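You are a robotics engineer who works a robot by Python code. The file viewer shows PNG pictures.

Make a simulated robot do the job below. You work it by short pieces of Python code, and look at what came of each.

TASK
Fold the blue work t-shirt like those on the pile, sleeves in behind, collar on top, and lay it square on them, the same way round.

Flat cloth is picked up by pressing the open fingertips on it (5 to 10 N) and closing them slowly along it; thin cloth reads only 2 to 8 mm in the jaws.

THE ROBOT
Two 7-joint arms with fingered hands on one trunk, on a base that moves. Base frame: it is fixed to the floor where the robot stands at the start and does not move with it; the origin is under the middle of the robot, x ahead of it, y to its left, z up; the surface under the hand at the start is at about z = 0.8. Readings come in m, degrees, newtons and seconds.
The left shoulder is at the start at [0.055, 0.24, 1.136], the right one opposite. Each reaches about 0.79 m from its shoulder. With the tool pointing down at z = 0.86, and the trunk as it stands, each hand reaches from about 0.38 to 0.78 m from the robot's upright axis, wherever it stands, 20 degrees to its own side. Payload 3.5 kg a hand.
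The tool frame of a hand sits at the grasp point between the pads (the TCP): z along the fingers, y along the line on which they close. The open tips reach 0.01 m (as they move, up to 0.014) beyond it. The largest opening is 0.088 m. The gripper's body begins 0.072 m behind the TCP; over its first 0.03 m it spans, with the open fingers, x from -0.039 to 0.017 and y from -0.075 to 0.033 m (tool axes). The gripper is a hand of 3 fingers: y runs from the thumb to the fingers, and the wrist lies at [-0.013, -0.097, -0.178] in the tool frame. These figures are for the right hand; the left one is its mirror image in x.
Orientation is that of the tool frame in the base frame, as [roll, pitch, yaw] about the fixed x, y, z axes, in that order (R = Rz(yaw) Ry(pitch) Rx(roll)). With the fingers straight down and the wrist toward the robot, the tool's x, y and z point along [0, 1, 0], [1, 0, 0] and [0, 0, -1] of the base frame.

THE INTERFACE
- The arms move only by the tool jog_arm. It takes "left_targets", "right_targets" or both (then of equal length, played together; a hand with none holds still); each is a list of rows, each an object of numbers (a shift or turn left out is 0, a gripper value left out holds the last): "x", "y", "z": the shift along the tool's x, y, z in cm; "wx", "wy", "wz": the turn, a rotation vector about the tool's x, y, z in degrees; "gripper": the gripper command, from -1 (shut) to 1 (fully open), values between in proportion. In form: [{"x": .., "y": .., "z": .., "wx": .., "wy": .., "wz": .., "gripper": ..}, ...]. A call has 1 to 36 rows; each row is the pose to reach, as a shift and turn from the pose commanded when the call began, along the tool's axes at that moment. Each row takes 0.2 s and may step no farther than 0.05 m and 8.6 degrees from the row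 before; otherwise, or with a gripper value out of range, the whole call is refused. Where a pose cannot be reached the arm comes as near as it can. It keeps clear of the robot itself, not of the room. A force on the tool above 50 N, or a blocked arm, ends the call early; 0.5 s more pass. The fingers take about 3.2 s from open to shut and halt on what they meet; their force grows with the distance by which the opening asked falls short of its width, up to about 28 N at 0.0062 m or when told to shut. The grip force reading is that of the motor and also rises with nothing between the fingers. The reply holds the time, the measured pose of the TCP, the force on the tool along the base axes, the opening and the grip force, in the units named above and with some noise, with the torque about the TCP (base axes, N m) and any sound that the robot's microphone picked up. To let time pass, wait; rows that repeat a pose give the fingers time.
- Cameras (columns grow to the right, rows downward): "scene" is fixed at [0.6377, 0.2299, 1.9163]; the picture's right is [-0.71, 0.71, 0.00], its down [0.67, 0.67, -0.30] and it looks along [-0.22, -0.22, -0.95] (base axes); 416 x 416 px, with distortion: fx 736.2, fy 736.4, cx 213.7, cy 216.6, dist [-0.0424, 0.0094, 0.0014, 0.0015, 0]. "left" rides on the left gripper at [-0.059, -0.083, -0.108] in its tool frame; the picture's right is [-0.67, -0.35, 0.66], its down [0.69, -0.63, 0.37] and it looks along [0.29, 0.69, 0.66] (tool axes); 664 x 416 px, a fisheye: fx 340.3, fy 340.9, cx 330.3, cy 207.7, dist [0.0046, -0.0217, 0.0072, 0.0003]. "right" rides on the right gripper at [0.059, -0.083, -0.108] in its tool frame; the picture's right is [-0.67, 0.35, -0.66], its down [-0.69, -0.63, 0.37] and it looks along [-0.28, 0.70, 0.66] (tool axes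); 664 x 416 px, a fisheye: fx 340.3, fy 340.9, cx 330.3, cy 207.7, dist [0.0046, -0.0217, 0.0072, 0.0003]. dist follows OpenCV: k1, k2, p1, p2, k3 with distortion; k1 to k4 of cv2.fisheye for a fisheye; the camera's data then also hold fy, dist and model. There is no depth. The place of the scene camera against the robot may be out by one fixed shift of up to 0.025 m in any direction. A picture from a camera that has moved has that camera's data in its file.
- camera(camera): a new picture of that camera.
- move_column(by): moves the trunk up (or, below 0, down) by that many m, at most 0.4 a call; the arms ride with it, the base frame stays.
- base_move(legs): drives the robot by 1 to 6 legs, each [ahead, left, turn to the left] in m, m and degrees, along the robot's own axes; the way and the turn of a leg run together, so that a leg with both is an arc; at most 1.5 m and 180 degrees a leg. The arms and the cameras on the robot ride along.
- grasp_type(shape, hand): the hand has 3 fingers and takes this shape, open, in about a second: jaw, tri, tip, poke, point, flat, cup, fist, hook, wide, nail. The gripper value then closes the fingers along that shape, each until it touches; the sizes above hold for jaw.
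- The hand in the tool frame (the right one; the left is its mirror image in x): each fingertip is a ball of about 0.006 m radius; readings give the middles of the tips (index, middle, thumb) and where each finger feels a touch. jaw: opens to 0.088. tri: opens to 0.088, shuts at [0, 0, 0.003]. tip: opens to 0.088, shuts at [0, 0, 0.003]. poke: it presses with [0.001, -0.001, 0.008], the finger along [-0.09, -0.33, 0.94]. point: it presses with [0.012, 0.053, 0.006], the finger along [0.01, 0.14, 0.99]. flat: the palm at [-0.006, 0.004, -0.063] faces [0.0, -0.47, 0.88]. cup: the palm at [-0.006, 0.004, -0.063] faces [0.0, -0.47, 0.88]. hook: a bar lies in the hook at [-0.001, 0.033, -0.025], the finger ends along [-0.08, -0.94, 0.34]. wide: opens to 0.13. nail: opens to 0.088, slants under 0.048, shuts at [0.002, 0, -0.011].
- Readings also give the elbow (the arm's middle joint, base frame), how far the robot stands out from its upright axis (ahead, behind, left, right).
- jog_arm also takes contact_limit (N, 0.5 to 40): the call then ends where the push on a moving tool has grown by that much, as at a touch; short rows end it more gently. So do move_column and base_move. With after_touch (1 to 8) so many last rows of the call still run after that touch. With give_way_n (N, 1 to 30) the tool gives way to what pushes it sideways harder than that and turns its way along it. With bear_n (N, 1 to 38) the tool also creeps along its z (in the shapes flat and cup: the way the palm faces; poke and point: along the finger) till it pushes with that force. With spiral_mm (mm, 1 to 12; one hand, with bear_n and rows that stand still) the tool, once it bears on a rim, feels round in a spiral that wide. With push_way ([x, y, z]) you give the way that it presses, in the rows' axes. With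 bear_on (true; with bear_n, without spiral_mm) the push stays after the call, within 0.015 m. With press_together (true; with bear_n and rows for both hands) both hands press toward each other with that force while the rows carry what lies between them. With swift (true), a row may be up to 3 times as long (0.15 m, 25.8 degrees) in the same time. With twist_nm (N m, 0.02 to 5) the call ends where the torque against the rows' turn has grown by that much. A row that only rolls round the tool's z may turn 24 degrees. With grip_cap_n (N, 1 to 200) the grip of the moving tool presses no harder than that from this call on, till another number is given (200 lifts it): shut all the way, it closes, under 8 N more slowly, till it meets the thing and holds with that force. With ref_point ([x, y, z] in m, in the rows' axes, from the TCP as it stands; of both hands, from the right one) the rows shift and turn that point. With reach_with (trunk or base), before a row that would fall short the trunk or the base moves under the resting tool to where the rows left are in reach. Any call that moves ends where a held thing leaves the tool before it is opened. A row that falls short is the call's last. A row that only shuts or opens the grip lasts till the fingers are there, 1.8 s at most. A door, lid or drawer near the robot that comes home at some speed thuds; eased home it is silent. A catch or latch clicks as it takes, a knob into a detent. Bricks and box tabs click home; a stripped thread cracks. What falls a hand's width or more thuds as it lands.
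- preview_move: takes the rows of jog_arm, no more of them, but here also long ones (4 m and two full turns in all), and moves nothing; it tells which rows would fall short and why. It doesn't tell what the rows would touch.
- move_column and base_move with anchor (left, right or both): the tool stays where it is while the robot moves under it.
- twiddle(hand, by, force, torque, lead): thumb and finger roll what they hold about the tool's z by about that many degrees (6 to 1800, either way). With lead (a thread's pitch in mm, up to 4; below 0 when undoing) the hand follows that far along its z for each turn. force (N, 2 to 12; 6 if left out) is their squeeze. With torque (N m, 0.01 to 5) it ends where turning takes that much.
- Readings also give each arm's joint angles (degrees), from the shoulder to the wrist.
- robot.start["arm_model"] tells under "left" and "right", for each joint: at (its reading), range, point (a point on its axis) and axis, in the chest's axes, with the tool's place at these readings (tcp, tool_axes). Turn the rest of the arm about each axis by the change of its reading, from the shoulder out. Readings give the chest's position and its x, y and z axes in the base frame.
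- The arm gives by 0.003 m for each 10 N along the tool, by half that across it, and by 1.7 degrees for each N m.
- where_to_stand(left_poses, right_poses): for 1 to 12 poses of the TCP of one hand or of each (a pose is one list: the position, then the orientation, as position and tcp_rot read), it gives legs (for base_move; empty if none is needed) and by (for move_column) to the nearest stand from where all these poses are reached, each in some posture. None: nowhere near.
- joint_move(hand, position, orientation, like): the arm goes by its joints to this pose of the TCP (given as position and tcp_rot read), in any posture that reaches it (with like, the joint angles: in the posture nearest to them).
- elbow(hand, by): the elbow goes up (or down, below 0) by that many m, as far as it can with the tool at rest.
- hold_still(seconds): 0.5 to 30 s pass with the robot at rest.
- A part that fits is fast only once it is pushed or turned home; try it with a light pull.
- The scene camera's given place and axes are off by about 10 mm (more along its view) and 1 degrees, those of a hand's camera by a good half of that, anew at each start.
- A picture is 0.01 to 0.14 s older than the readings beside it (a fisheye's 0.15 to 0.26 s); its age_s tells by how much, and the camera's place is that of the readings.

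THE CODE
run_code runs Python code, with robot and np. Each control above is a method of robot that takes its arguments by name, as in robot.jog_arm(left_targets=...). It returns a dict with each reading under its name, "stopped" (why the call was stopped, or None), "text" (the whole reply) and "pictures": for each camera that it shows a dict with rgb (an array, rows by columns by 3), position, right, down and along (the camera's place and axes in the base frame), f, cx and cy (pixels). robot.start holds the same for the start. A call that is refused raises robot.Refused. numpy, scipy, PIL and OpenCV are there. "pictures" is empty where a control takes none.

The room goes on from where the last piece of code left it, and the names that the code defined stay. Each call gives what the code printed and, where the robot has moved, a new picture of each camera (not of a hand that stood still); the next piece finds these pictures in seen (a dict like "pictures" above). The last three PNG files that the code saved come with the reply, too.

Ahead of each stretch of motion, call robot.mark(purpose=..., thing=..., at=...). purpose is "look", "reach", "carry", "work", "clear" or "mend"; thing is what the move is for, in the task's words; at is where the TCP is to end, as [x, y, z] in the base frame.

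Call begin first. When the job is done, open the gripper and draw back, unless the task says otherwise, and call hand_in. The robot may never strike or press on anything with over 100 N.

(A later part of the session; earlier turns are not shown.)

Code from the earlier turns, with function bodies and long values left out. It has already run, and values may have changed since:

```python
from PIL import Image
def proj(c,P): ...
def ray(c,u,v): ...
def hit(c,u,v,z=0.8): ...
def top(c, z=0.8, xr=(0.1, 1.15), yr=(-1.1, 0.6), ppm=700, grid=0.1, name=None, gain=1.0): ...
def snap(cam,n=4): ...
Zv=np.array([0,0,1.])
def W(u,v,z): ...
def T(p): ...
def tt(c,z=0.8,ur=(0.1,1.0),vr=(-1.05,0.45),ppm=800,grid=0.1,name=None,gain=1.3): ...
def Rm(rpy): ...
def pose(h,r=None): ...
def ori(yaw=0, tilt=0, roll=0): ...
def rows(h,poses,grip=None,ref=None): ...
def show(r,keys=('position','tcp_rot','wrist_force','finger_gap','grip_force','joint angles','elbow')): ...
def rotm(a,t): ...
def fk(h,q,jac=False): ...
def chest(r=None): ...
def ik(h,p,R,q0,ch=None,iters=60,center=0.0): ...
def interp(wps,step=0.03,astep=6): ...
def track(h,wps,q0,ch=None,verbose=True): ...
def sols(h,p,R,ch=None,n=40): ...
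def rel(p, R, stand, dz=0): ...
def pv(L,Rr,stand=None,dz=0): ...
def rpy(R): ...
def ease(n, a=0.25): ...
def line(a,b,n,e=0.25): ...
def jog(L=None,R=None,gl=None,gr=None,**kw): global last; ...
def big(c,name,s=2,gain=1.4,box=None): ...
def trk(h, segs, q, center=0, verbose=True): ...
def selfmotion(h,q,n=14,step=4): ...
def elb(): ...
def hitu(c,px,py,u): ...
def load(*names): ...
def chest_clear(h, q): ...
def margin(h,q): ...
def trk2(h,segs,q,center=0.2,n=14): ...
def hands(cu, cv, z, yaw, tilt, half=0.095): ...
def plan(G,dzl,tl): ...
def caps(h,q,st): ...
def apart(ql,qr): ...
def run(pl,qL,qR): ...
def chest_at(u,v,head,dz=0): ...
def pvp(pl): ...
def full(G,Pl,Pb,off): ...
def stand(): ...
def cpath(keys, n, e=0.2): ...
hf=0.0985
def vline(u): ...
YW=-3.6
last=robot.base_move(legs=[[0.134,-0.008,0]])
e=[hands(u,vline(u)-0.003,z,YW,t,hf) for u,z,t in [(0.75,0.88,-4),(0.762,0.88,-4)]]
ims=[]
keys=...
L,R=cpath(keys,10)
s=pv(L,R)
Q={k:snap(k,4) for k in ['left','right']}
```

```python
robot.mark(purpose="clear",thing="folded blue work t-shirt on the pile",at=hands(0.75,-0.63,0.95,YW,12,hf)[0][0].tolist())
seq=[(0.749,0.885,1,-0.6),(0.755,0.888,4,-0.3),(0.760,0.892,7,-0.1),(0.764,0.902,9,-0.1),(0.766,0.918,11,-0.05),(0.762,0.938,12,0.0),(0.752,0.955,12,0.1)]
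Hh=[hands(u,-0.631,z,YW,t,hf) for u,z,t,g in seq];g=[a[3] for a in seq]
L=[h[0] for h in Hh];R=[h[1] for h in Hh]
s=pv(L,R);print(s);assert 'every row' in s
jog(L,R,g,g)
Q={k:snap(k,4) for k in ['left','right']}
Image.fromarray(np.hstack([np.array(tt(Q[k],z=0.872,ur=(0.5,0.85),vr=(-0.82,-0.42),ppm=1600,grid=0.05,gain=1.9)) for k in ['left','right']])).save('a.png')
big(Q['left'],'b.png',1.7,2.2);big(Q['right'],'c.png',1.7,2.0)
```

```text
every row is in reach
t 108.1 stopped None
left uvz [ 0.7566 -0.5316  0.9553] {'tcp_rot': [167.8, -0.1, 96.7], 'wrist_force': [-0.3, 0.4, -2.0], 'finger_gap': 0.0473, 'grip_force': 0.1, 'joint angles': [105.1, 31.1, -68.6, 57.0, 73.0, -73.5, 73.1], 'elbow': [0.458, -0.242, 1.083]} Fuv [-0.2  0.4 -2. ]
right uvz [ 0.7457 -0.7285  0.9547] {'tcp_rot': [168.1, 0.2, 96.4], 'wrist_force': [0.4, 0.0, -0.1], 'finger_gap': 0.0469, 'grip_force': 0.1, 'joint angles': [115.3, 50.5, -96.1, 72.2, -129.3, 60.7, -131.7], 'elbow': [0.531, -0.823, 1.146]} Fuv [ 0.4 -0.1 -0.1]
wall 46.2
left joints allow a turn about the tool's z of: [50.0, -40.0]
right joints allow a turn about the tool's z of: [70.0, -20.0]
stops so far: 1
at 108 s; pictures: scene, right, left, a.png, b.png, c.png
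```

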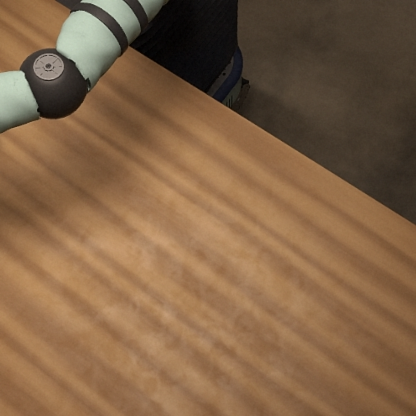

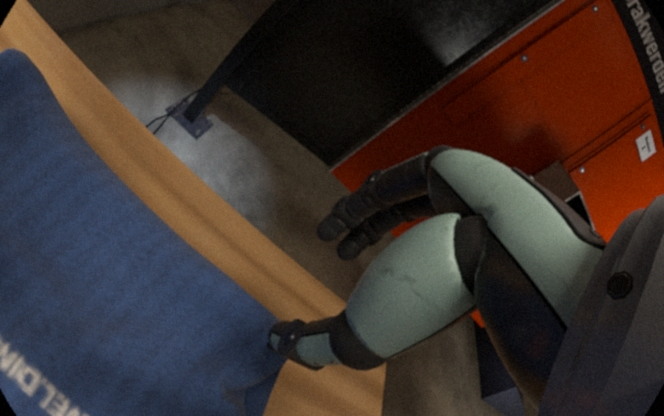

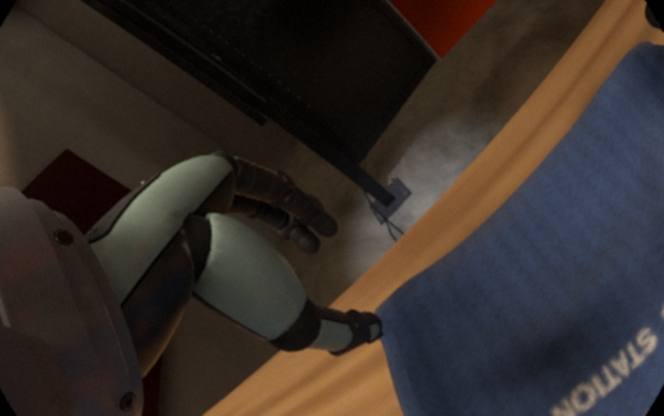

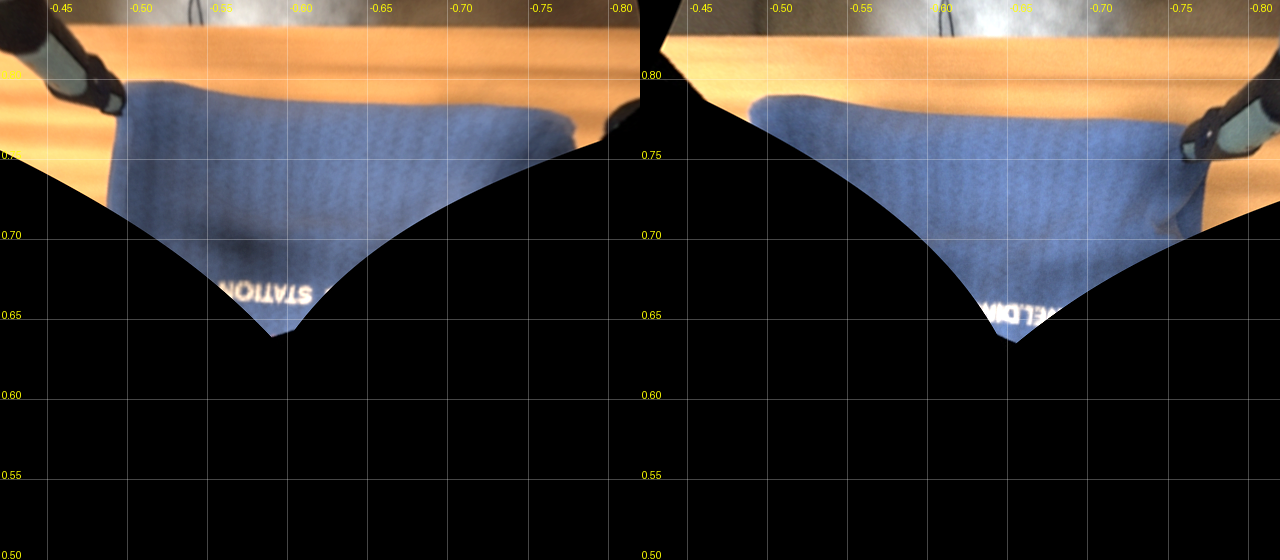

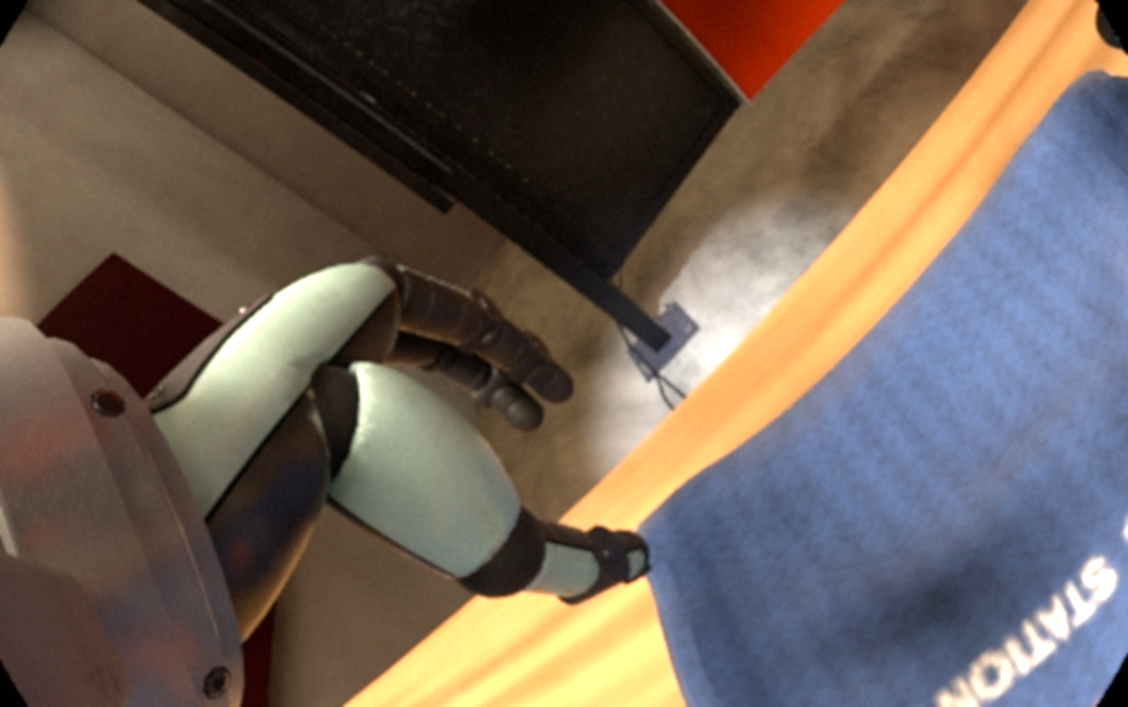

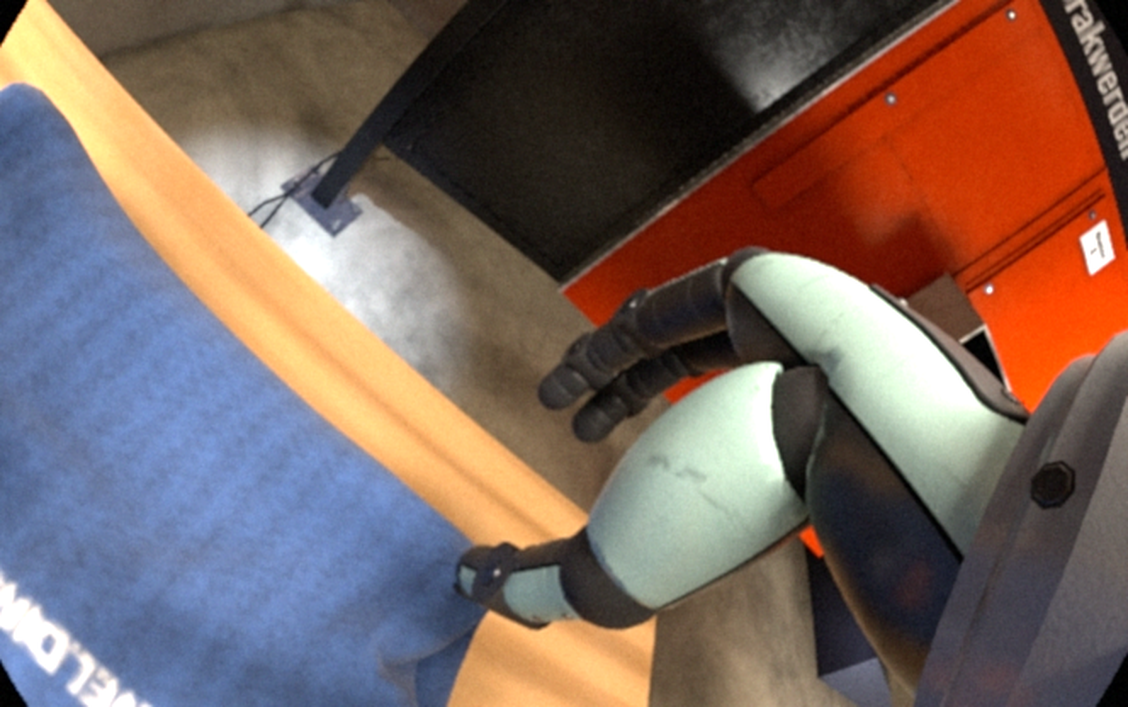

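```python
n=14
pL=(W(0.43,-0.36,1.04),ori(-28,8));pR=(W(0.41,-0.85,1.04),ori(22,8))
def arc(a,b,n):
    P_=line(a,b,n);s=ease(n);return [(p+Zv*0.03*np.sin(np.pi*t),R_) for (p,R_),t in zip(P_,s)]
L=arc(pose('left'),pL,n);R=arc(pose('right'),pR,n)
s=pv(L,R);print(s)
if 'every row' in s:
    robot.mark(purpose="clear",thing="folded blue work t-shirt on the pile",at=pL[0].tolist())
    jog(L,R,1.0,1.0);elb()
    Q={k:snap(k,5) for k in ['left','right']}
    Image.fromarray(np.hstack([np.array(tt(Q[k],z=0.868,ur=(0.3,0.85),vr=(-0.85,-0.38),ppm=1400,grid=0.05,gain=1.8)) for k in ['left','right']])).save('a.png')
    big(Q['left'],'b.png',2,2.0);big(Q['right'],'c.png',2,1.8)
```

```text
every row is in reach
t 111.4 stopped None
left uvz [ 0.4308 -0.3592  1.0406] {'tcp_rot': [172.0, -0.1, 72.1], 'wrist_force': [-0.3, -0.1, -1.8], 'finger_gap': 0.0808, 'grip_force': 0.1, 'joint angles': [95.4, 104.3, -49.1, 137.6, 115.0, -70.4, 59.1], 'elbow': [0.178, -0.024, 1.156]} Fuv [-0.3 -0.  -1.8]
right uvz [ 0.4095 -0.8496  1.041 ] {'tcp_rot': [172.2, 0.2, 121.9], 'wrist_force': [-0.1, 0.6, -0.9], 'finger_gap': 0.081, 'grip_force': 0.0, 'joint angles': [133.3, 120.2, -90.6, 139.1, -100.7, 71.0, -170.6], 'elbow': [0.281, -1.061, 1.139]} Fuv [ 0.   0.6 -0.9]
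wall 2.8
left joints allow a turn about the tool's z of: [70.0, -70.0]
right joints allow a turn about the tool's z of: [360.0, 0.0]
stops so far: 1
left elbow [ 0.171 -0.055  1.156] out [0.5, 0.26, 0.58, 0.6] mean []
at 112 s; pictures: scene, right, left, a.png, b.png, c.png
```

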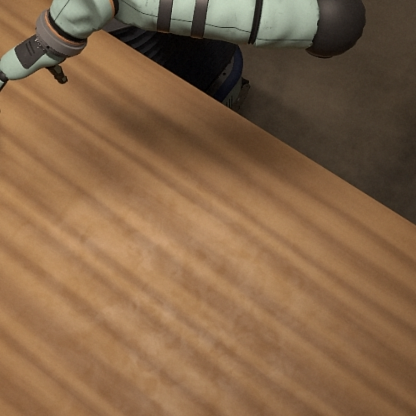

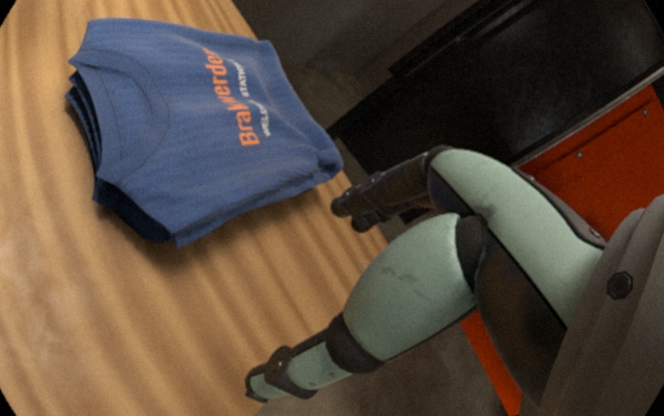

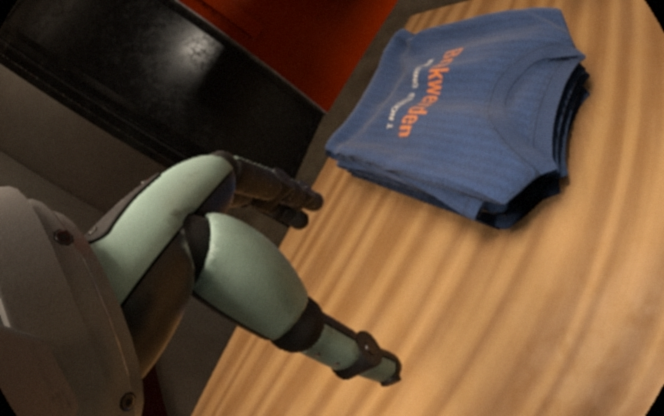

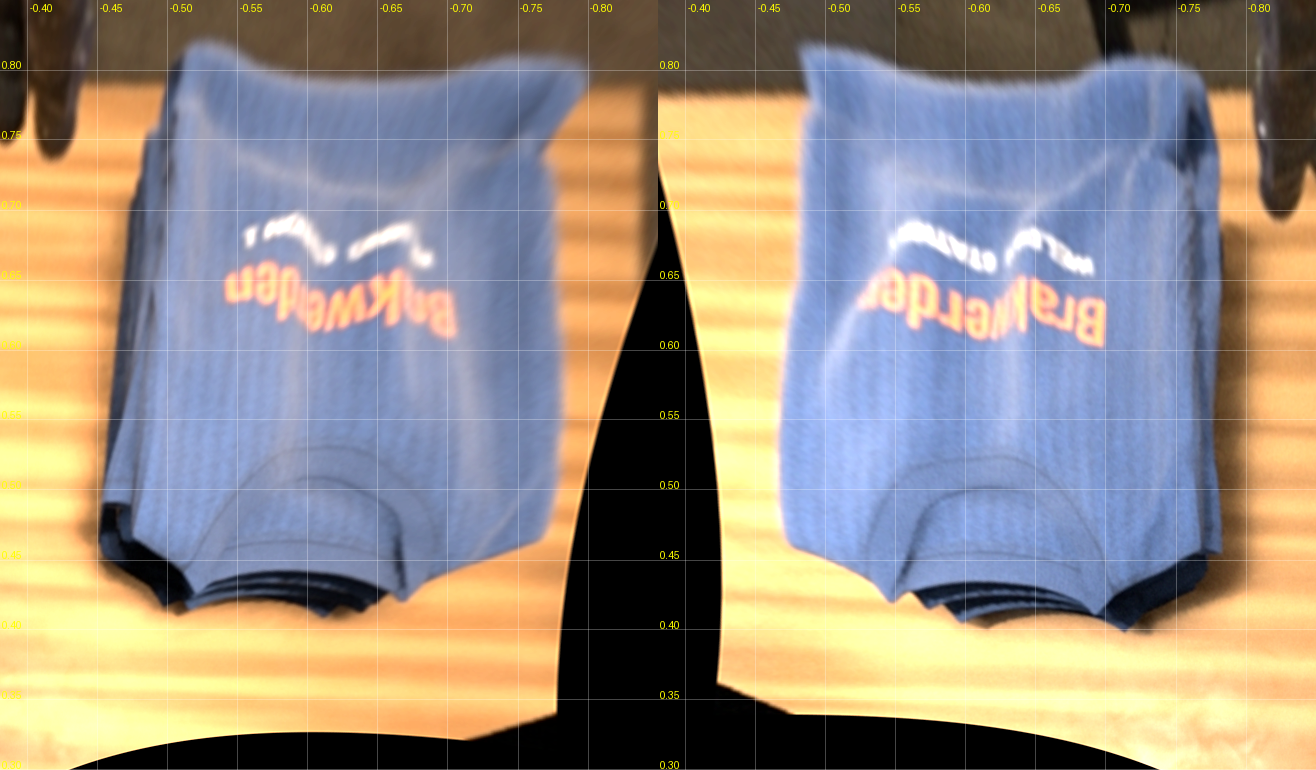

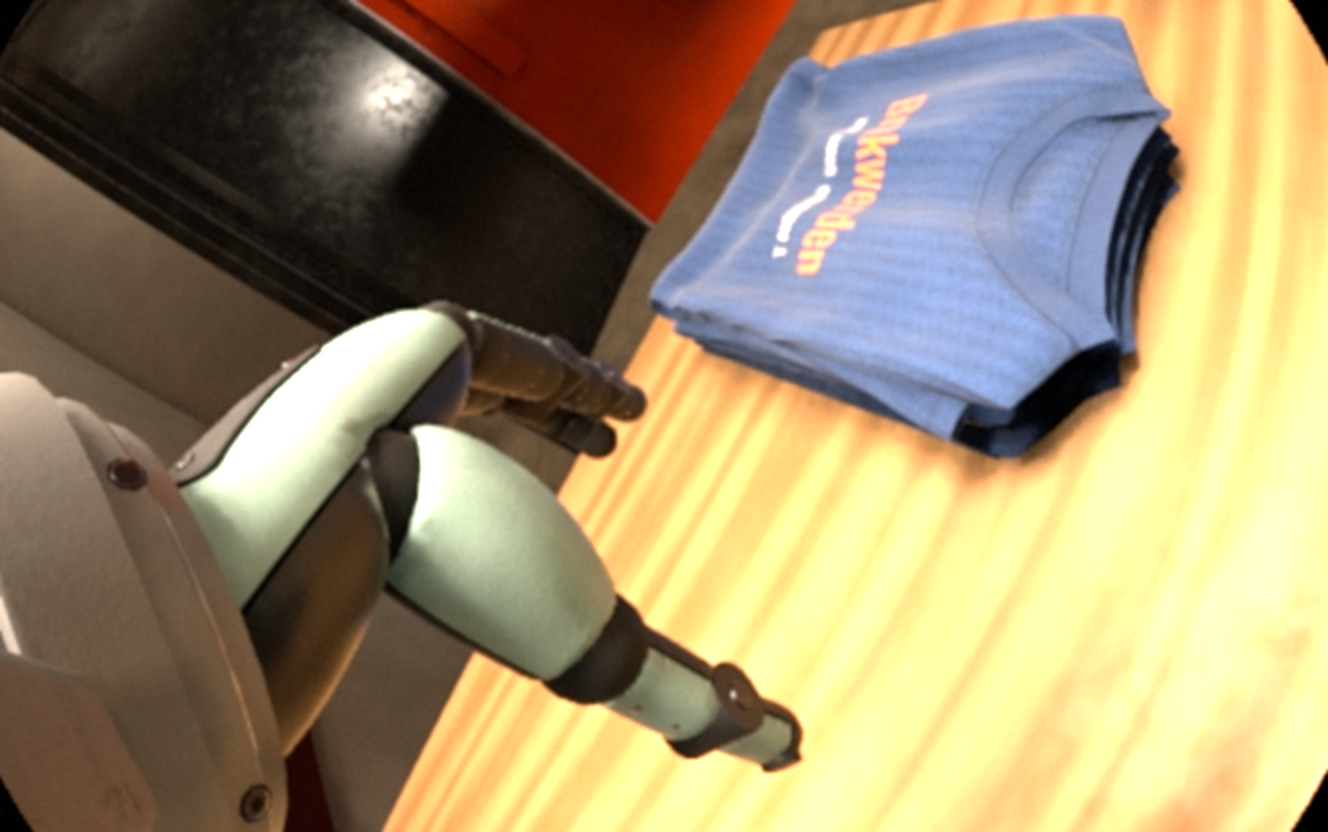

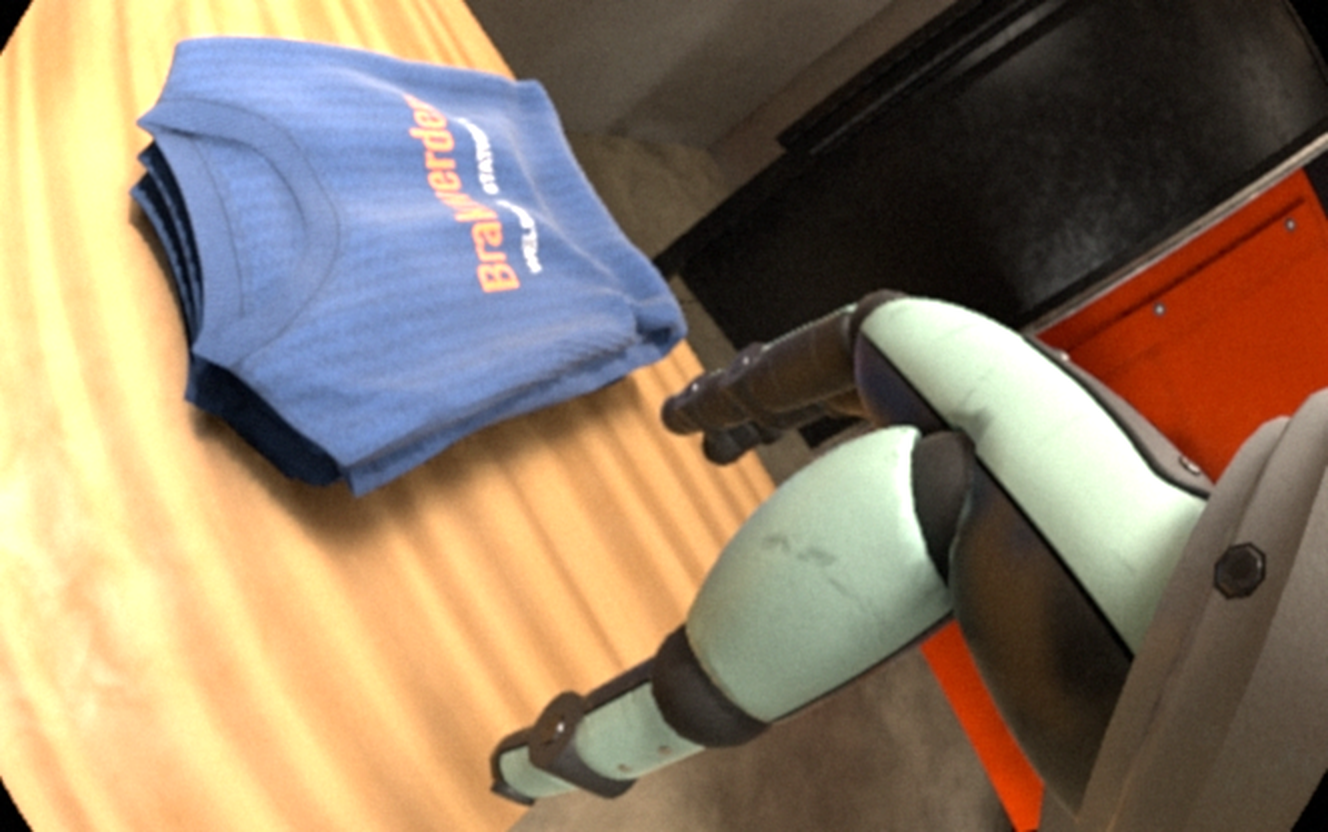

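```python
def tri(a,b):
    A=np.zeros((3,3));B=np.zeros(3);Ls=[]
    for c,px in ((Q['left'],a),(Q['right'],b)):
        d=ray(c,px[0]/2-0.25,px[1]/2-0.25);p=np.array(c['position']);M=np.eye(3)-np.outer(d,d);A+=M;B+=M@p;Ls.append((M,p))
    X=np.linalg.solve(A,B);return T(X).round(3),round(float(np.linalg.norm(Ls[0][0]@(X-Ls[0][1]))),4)
F=dict(tipL=((1117,340),(140,122)),tipR=((1170,113),(192,352)),shL=((1010,408),(177,42)),shR=((1118,18),(347,468)),farL=((655,292),(538,82)),farR=((805,58),(684,322)),B=((927,95),(483,293)),neck=((980,205),(338,222)),W=((863,120),(533,272)),pile_tipL=((1135,352),(139,158)),pile_tipL0=((1122,385),(134,193)),pile_tipR0=((1180,187),(187,400)))
for k,(a,b) in F.items():print(k,*tri(a,b))
big(Q['left'],'b.png',4,2.0,(310,0,610,250));big(Q['right'],'c.png',4,1.8,(50,0,360,270))
```

```text
tipL [ 0.43  -0.528  0.851] 0.0007
tipR [ 0.422 -0.684  0.852] 0.0043
shL [ 0.463 -0.474  0.869] 0.0026
shR [ 0.464 -0.768  0.865] 0.0033
farL [ 0.779 -0.508  0.886] 0.0008
farR [ 0.755 -0.766  0.889] 0.0023
B [ 0.602 -0.699  0.87 ] 0.0028
neck [ 0.546 -0.616  0.843] 0.0019
W [ 0.664 -0.688  0.865] 0.0022
pile_tipL [ 0.431 -0.537  0.828] 0.0023
pile_tipL0 [ 0.44  -0.533  0.794] 0.0022
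pile_tipR0 [ 0.431 -0.681  0.792] 0.0029
at 112 s; pictures: b.png, c.png
```

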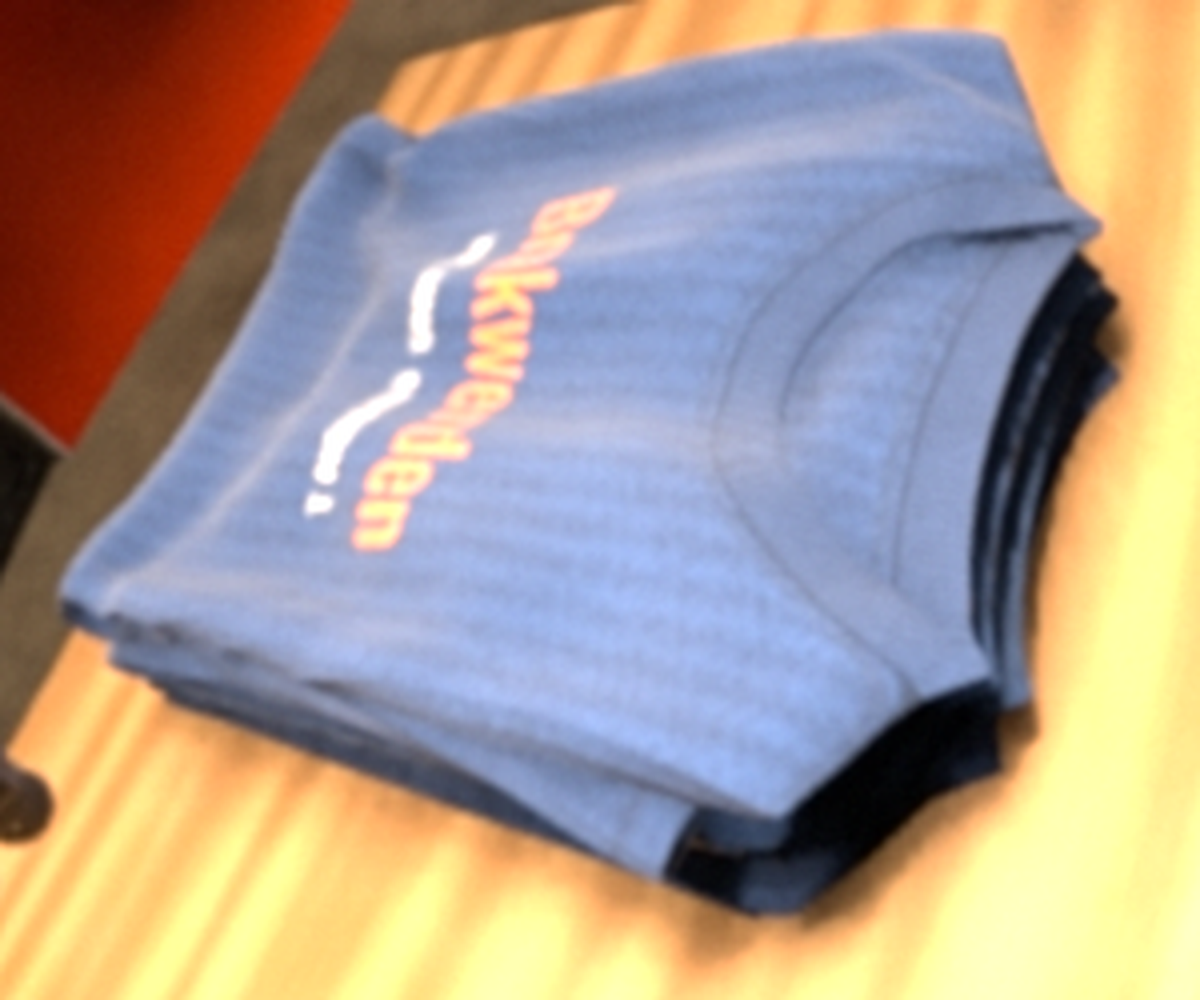

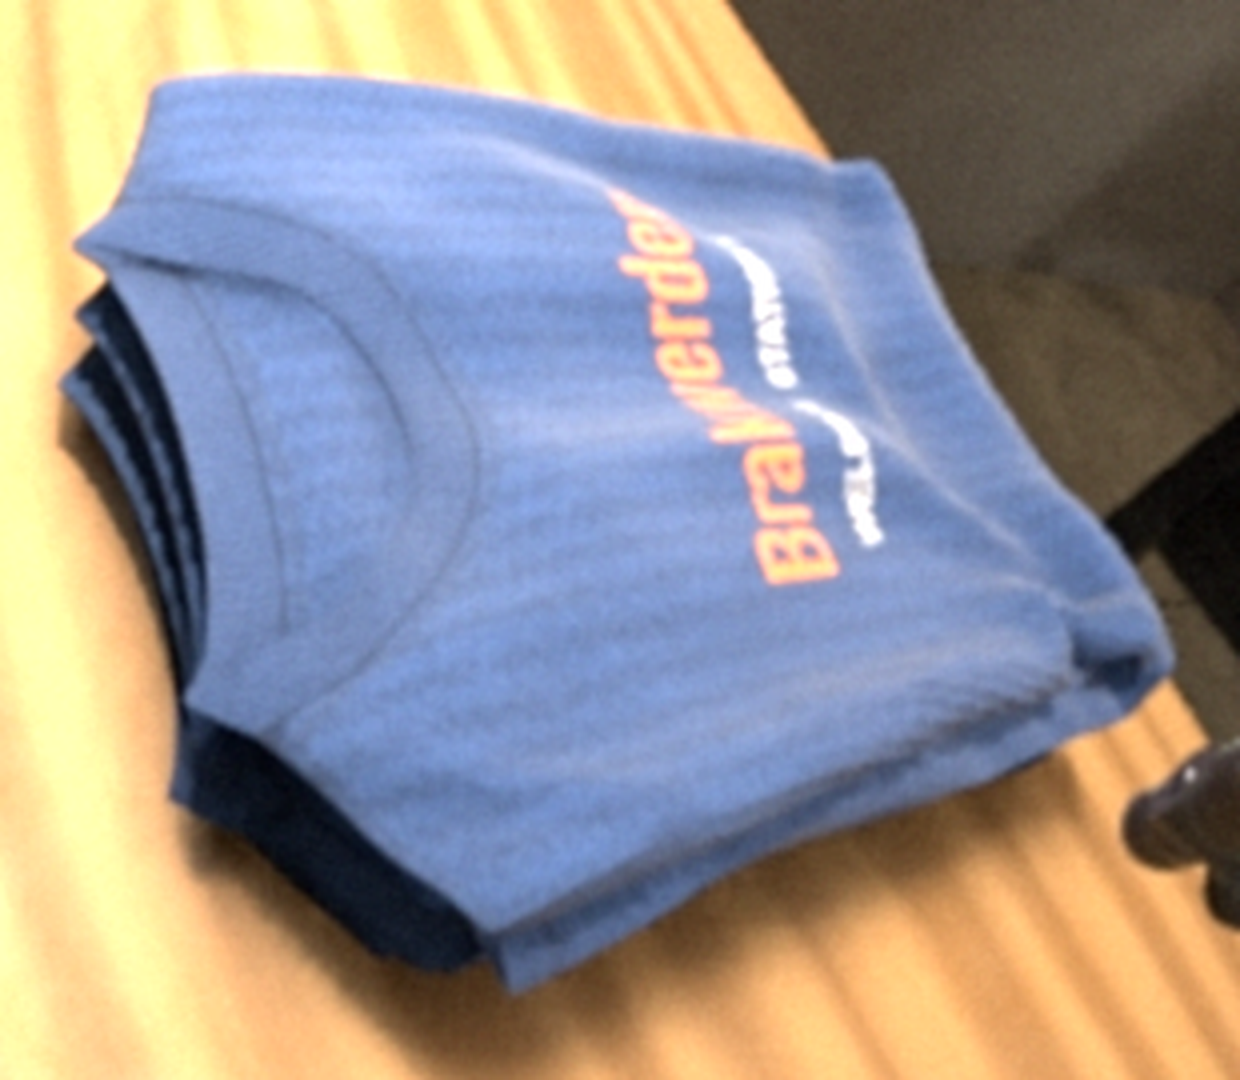

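```python
def h2(k,px,z): return T(hit(Q[k],px[0]/2-0.25,px[1]/2-0.25,z)).round(3)
for z in (0.83,0.84,0.85,0.86):
    print(z,'hemL',h2('left',(952,438),z),'hemL in',h2('left',(966,404),z),'hemR',h2('right',(357,494),z),'pileL top sh',h2('left',(1003,427),z))
print('pile bottom L',h2('left',(1015,456),0.805),h2('left',(705,348),0.805),'R',h2('right',(320,486),0.805))
for z in (0.845,):
    Image.fromarray(np.hstack([np.array(tt(Q[k],z=z,ur=(0.38,0.85),vr=vr,ppm=2000,grid=0.025,gain=2.0)) for k,vr in [('left',(-0.62,-0.40)),('right',(-0.85,-0.63))]])).save('a.png')
```

```text
0.83 hemL [ 0.514 -0.467  0.83 ] hemL in [ 0.515 -0.488  0.83 ] hemR [ 0.479 -0.775  0.83 ] pileL top sh [ 0.487 -0.48   0.83 ]
0.84 hemL [ 0.508 -0.464  0.84 ] hemL in [ 0.508 -0.484  0.84 ] hemR [ 0.473 -0.777  0.84 ] pileL top sh [ 0.482 -0.476  0.84 ]
0.85 hemL [ 0.502 -0.46   0.85 ] hemL in [ 0.502 -0.48   0.85 ] hemR [ 0.467 -0.778  0.85 ] pileL top sh [ 0.476 -0.472  0.85 ]
0.86 hemL [ 0.495 -0.457  0.86 ] hemL in [ 0.495 -0.476  0.86 ] hemR [ 0.461 -0.78   0.86 ] pileL top sh [ 0.471 -0.468  0.86 ]
pile bottom L [ 0.487 -0.474  0.805] [ 0.796 -0.501  0.805] R [ 0.475 -0.758  0.805]
at 112 s; pictures: a.png
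```

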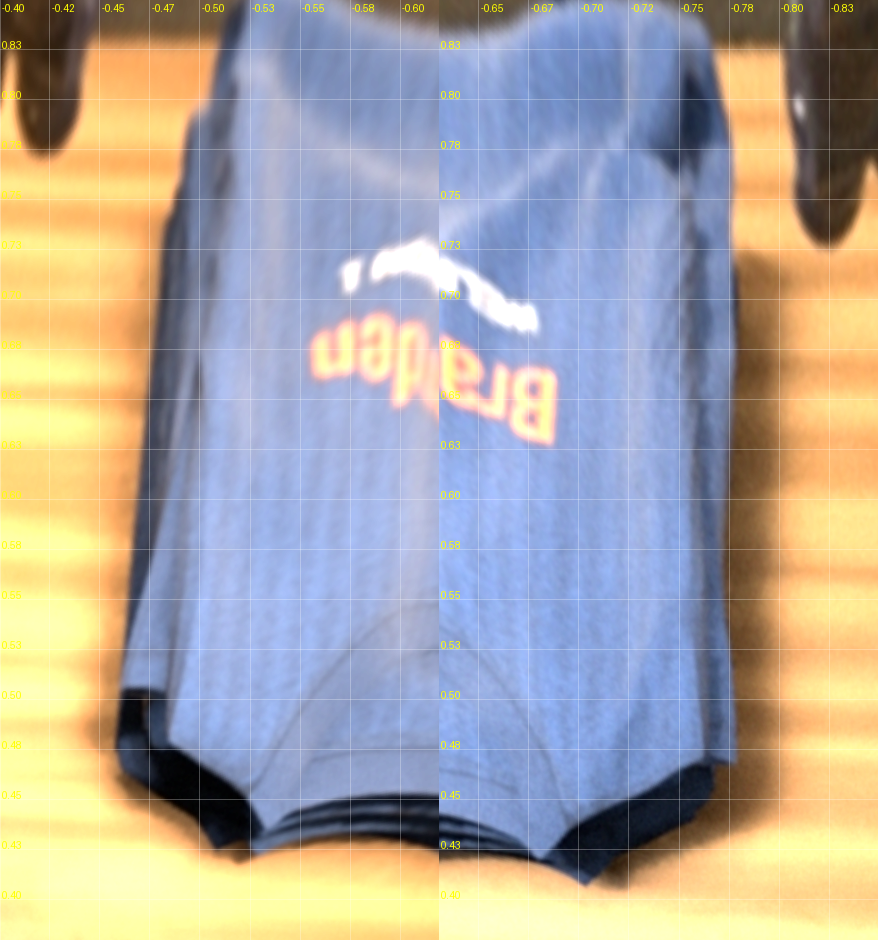

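```python
uL,uR=0.537,0.507
eL=-0.474-0.085*(uL-0.487);eR=-0.758-0.062*(uR-0.475)
tL=W(uL,eL+0.012,0.846);tR=W(uR,eR-0.012,0.846)
oL=W(uL,eL+0.047,0.846);oR=W(uR,eR-0.052,0.846)
Ro=ori(-4,0)
def down(a,b,n):
    P_=line(a,b,n);s=ease(n);out=[]
    for (p,R_),t in zip(P_,s):
        th=1-(1-t)**1.8;q=a[0]+(b[0]-a[0])*th;q[2]=p[2];out.append((q,R_))
    return out
n=12
L=down(pose('left'),(oL,Ro),n);R=down(pose('right'),(oR,Ro),n)
s=pv(L+[(tL,Ro)],R+[(tR,Ro)]);print(s)
if 'every row' in s:
    robot.mark(purpose="reach",thing="sides of the folded blue work t-shirt",at=oL.tolist())
    jog(L,R,-0.3,-0.3)
    print(last['left_fingertips'],last['right_fingertips'])
    Q5={k:snap(k,4) for k in ['left','right']}
    Image.fromarray(np.hstack([np.array(tt(Q5[k],z=0.846,ur=(0.42,0.72),vr=vr,ppm=2600,grid=0.025,gain=2.2)) for k,vr in [('left',(-0.60,-0.38)),('right',(-0.86,-0.64))]])).save('a.png')
    big(Q5['left'],'b.png',1.7,2.2);big(Q5['right'],'c.png',1.7,2.0)
```

```text
every row is in reach
t 116.8 stopped None
left uvz [ 0.5362 -0.4323  0.8453] {'tcp_rot': [-179.8, 0.1, 95.7], 'wrist_force': [-1.3, 1.0, 0.1], 'finger_gap': 0.0304, 'grip_force': 0.0, 'joint angles': [87.7, 64.0, -71.7, 121.0, 77.0, -89.4, 105.2], 'elbow': [0.361, -0.081, 1.054]} Fuv [-1.1  1.2  0.1]
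right uvz [ 0.5071 -0.8114  0.8457] {'tcp_rot': [-179.9, -0.3, 95.9], 'wrist_force': [1.7, 0.4, -0.5], 'finger_gap': 0.0321, 'grip_force': 0.0, 'joint angles': [109.4, 84.3, -104.2, 130.0, -148.1, 68.9, -109.6], 'elbow': [0.447, -0.981, 1.141]} Fuv [ 1.7  0.1 -0.5]
wall 2.5
left joints allow a turn about the tool's z of: [140.0, -50.0]
right joints allow a turn about the tool's z of: [330.0, -40.0]
stops so far: 1
[[-0.0048, 0.0213, 0.0031], [0.0092, 0.0209, 0.0026], [0.0, -0.0227, 0.0019]] [[0.0048, 0.0211, 0.0035], [-0.009, 0.0221, 0.0026], [0.0003, -0.0221, 0.0017]]
at 117 s; pictures: scene, right, left, a.png, b.png, c.png
```

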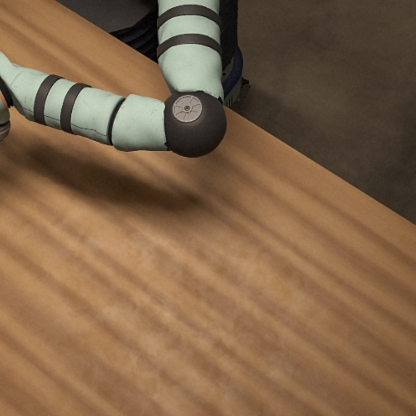

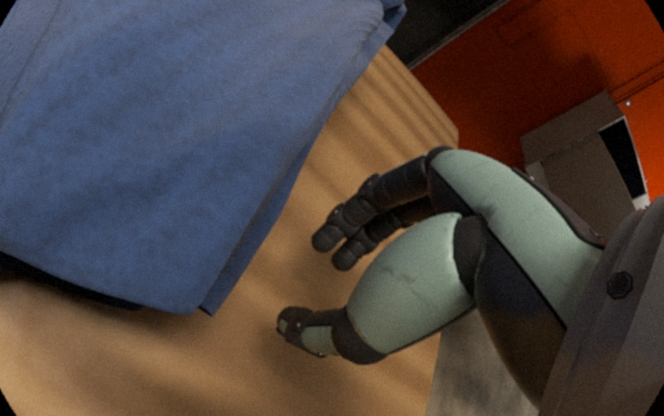

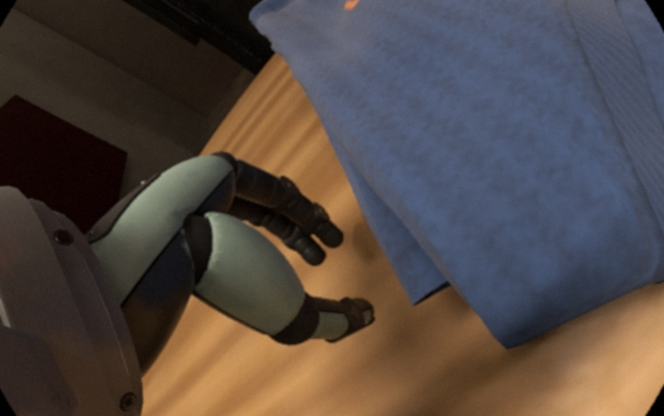

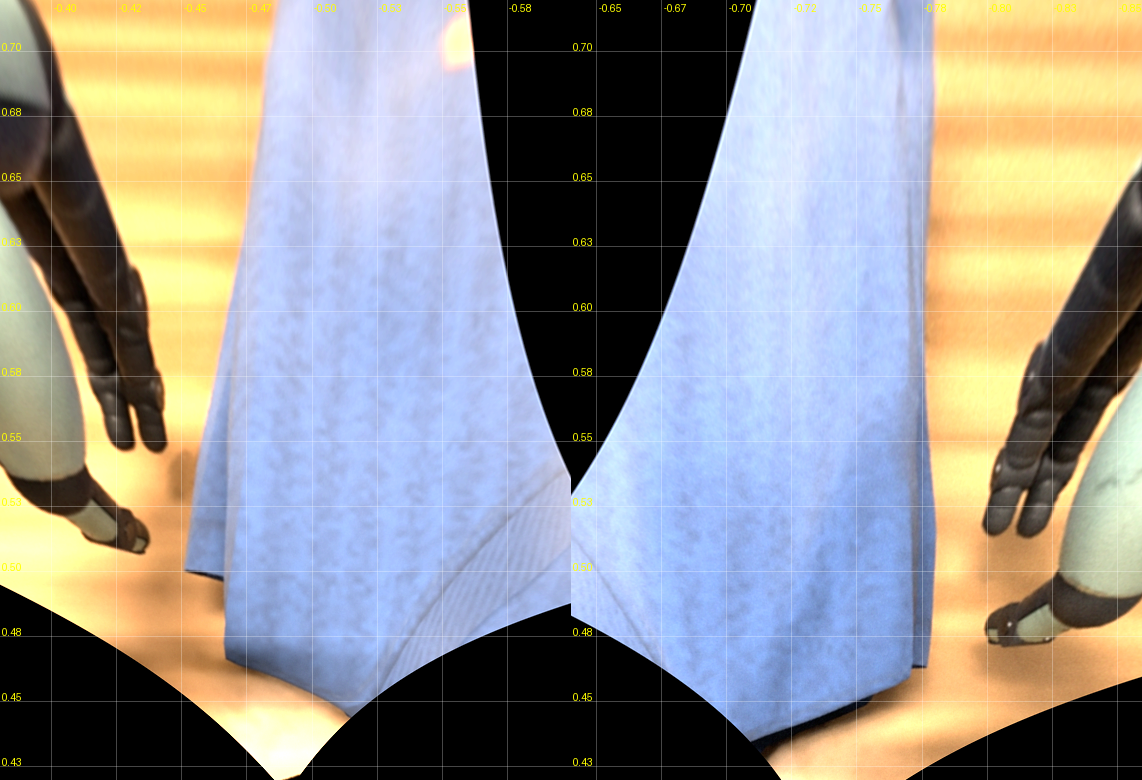

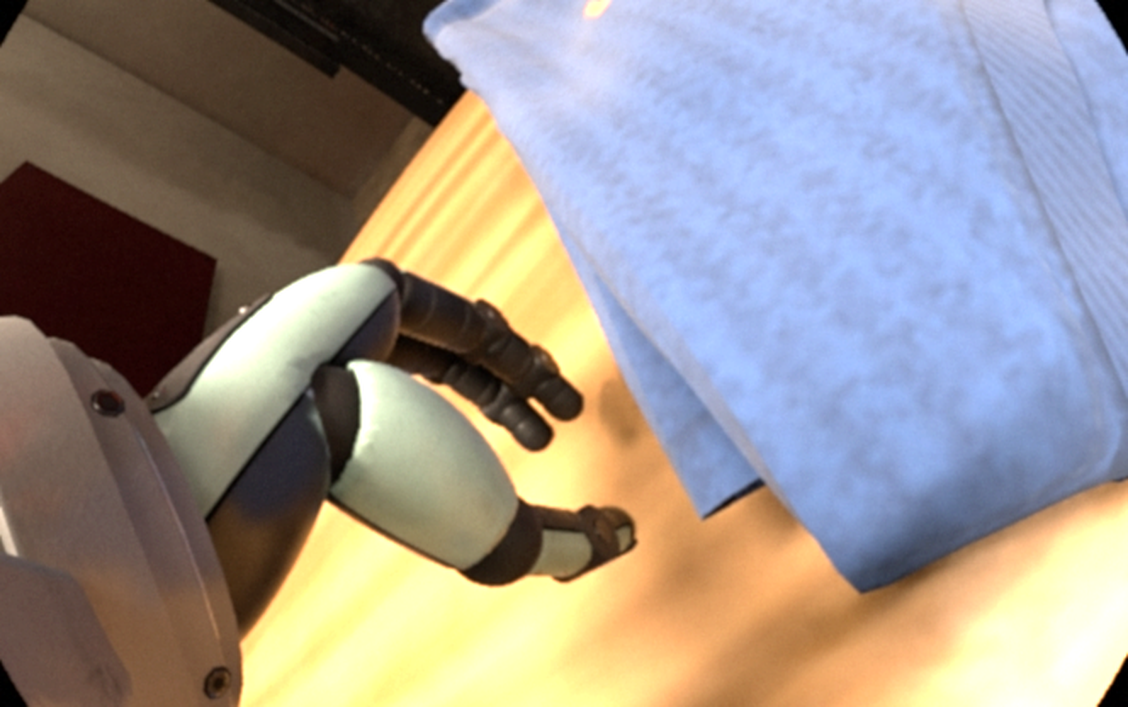

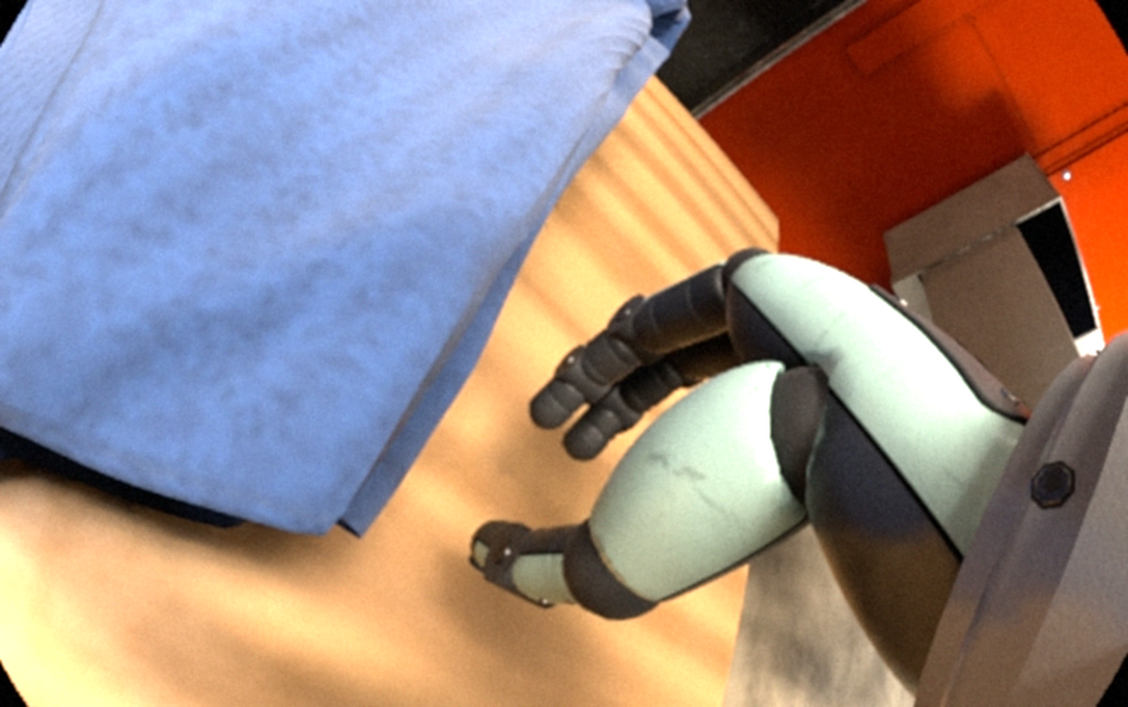

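```python
robot.mark(purpose="work",thing="square the folded blue work t-shirt on the pile",at=W(uL,-0.470,0.853).tolist())
n=8
tL=(W(uL-0.003,-0.470,0.853),Ro);tR=(W(uR+0.002,-0.770,0.853),Ro)
L=line(pose('left'),tL,n);R=line(pose('right'),tR,n)
L+=[L[-1]]*2;R+=[R[-1]]*2
L+=line(tL,(W(uL,-0.445,0.862),Ro),4);R+=line(tR,(W(uR,-0.797,0.862),Ro),4)
s=pv(L,R);print(s);assert 'every row' in s
jog(L,R)
Q6={k:snap(k,4) for k in ['left','right']}
Image.fromarray(np.hstack([np.array(tt(Q6[k],z=0.857,ur=(0.42,0.72),vr=vr,ppm=2600,grid=0.025,gain=2.0)) for k,vr in [('left',(-0.60,-0.38)),('right',(-0.86,-0.64))]])).save('a.png')
```

```text
every row is in reach
t 120.0 stopped None
left uvz [ 0.5368 -0.4453  0.8623] {'tcp_rot': [-179.8, 0.0, 96.2], 'wrist_force': [-1.0, 0.6, -1.7], 'finger_gap': 0.0307, 'grip_force': 0.0, 'joint angles': [90.6, 62.2, -71.3, 120.4, 80.6, -92.6, 107.3], 'elbow': [0.371, -0.09, 1.063]} Fuv [-0.9  0.8 -1.7]
right uvz [ 0.5066 -0.7967  0.8616] {'tcp_rot': [-180.0, -0.3, 96.1], 'wrist_force': [1.0, 1.7, -1.1], 'finger_gap': 0.0321, 'grip_force': 0.0, 'joint angles': [111.4, 82.9, -102.3, 130.5, -146.1, 72.1, -110.6], 'elbow': [0.452, -0.974, 1.147]} Fuv [ 1.3  1.5 -1.1]
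wall 61.1
left joints allow a turn about the tool's z of: [140.0, -50.0]
right joints allow a turn about the tool's z of: [330.0, -40.0]
stops so far: 1
at 120 s; pictures: scene, right, left, a.png
```

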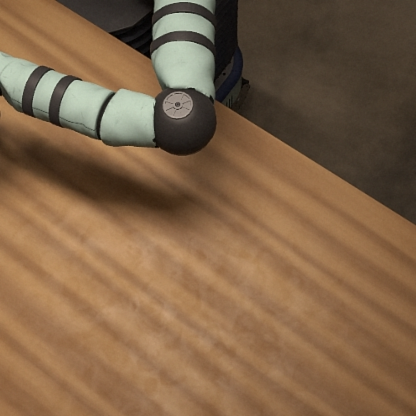

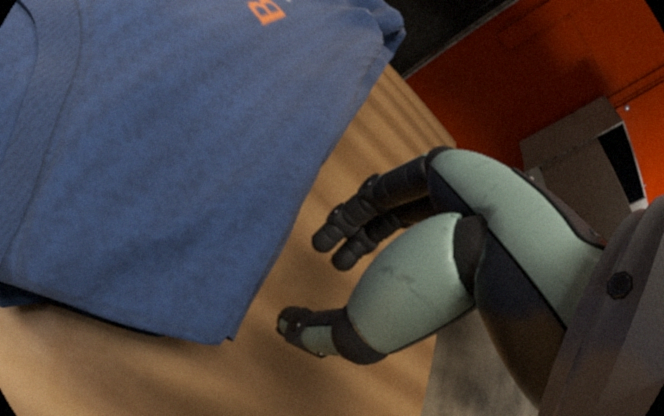

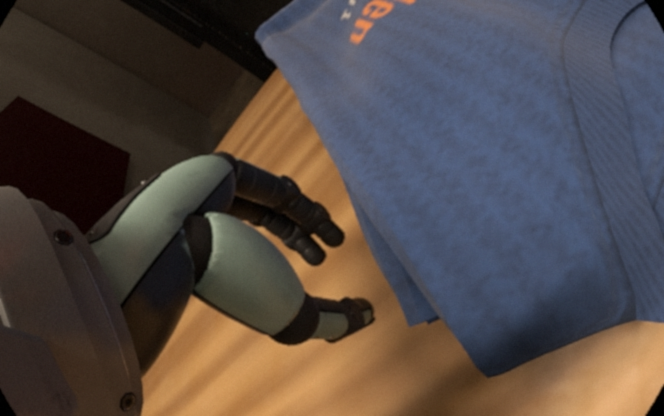

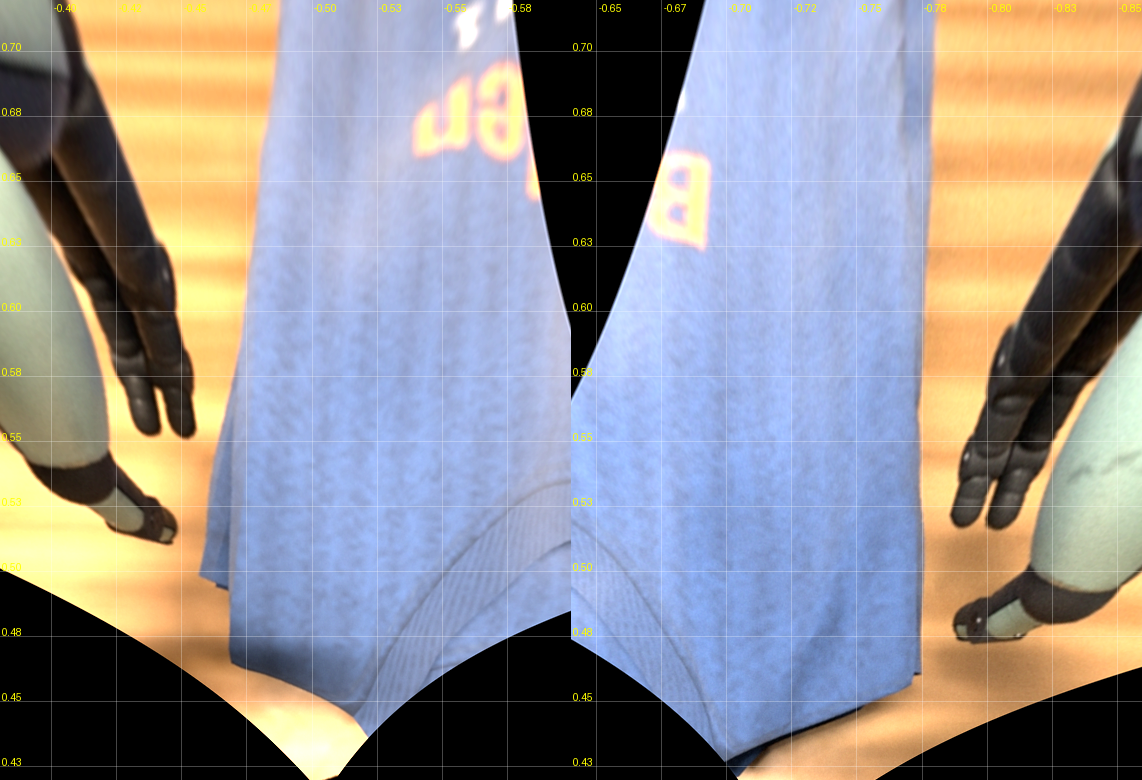

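```python
n=12
pL=(W(0.43,-0.36,1.04),ori(-24,8));pR=(W(0.42,-0.86,1.04),ori(12,8))
L=line(pose('left'),pL,n);R=line(pose('right'),pR,n)
s=pv(L,R);print(s);assert 'every row' in s
robot.mark(purpose="clear",thing="folded blue work t-shirt on the pile",at=pL[0].tolist())
jog(L,R,1.0,1.0)
Qf={k:snap(k,5) for k in ['left','right']}
Image.fromarray(np.hstack([np.array(tt(Qf[k],z=0.866,ur=(0.3,0.85),vr=(-0.85,-0.38),ppm=1400,grid=0.05,gain=1.8)) for k in ['left','right']])).save('a.png')
big(Qf['left'],'b.png',3,2.0,(300,0,664,280));big(Qf['right'],'c.png',3,1.8,(30,0,400,300))
```

```text
every row is in reach
t 122.9 stopped None
left uvz [ 0.4294 -0.3595  1.0393] {'tcp_rot': [171.9, -0.1, 75.8], 'wrist_force': [-0.7, -0.1, -1.2], 'finger_gap': 0.0829, 'grip_force': 0.0, 'joint angles': [96.9, 103.7, -49.6, 139.1, 113.1, -73.4, 66.1], 'elbow': [0.181, -0.025, 1.156]} Fuv [-0.7  0.  -1.2]
right uvz [ 0.4205 -0.8594  1.0403] {'tcp_rot': [172.1, 0.1, 112.0], 'wrist_force': [0.5, 1.4, -0.7], 'finger_gap': 0.087, 'grip_force': 0.1, 'joint angles': [128.8, 118.4, -85.9, 139.5, -109.0, 74.8, -159.2], 'elbow': [0.288, -1.058, 1.146]} Fuv [ 0.7  1.3 -0.7]
wall 2.4
left joints allow a turn about the tool's z of: [80.0, -70.0]
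right joints allow a turn about the tool's z of: [350.0, -10.0]
stops so far: 1
at 123 s; pictures: scene, right, left, a.png, b.png, c.png
```

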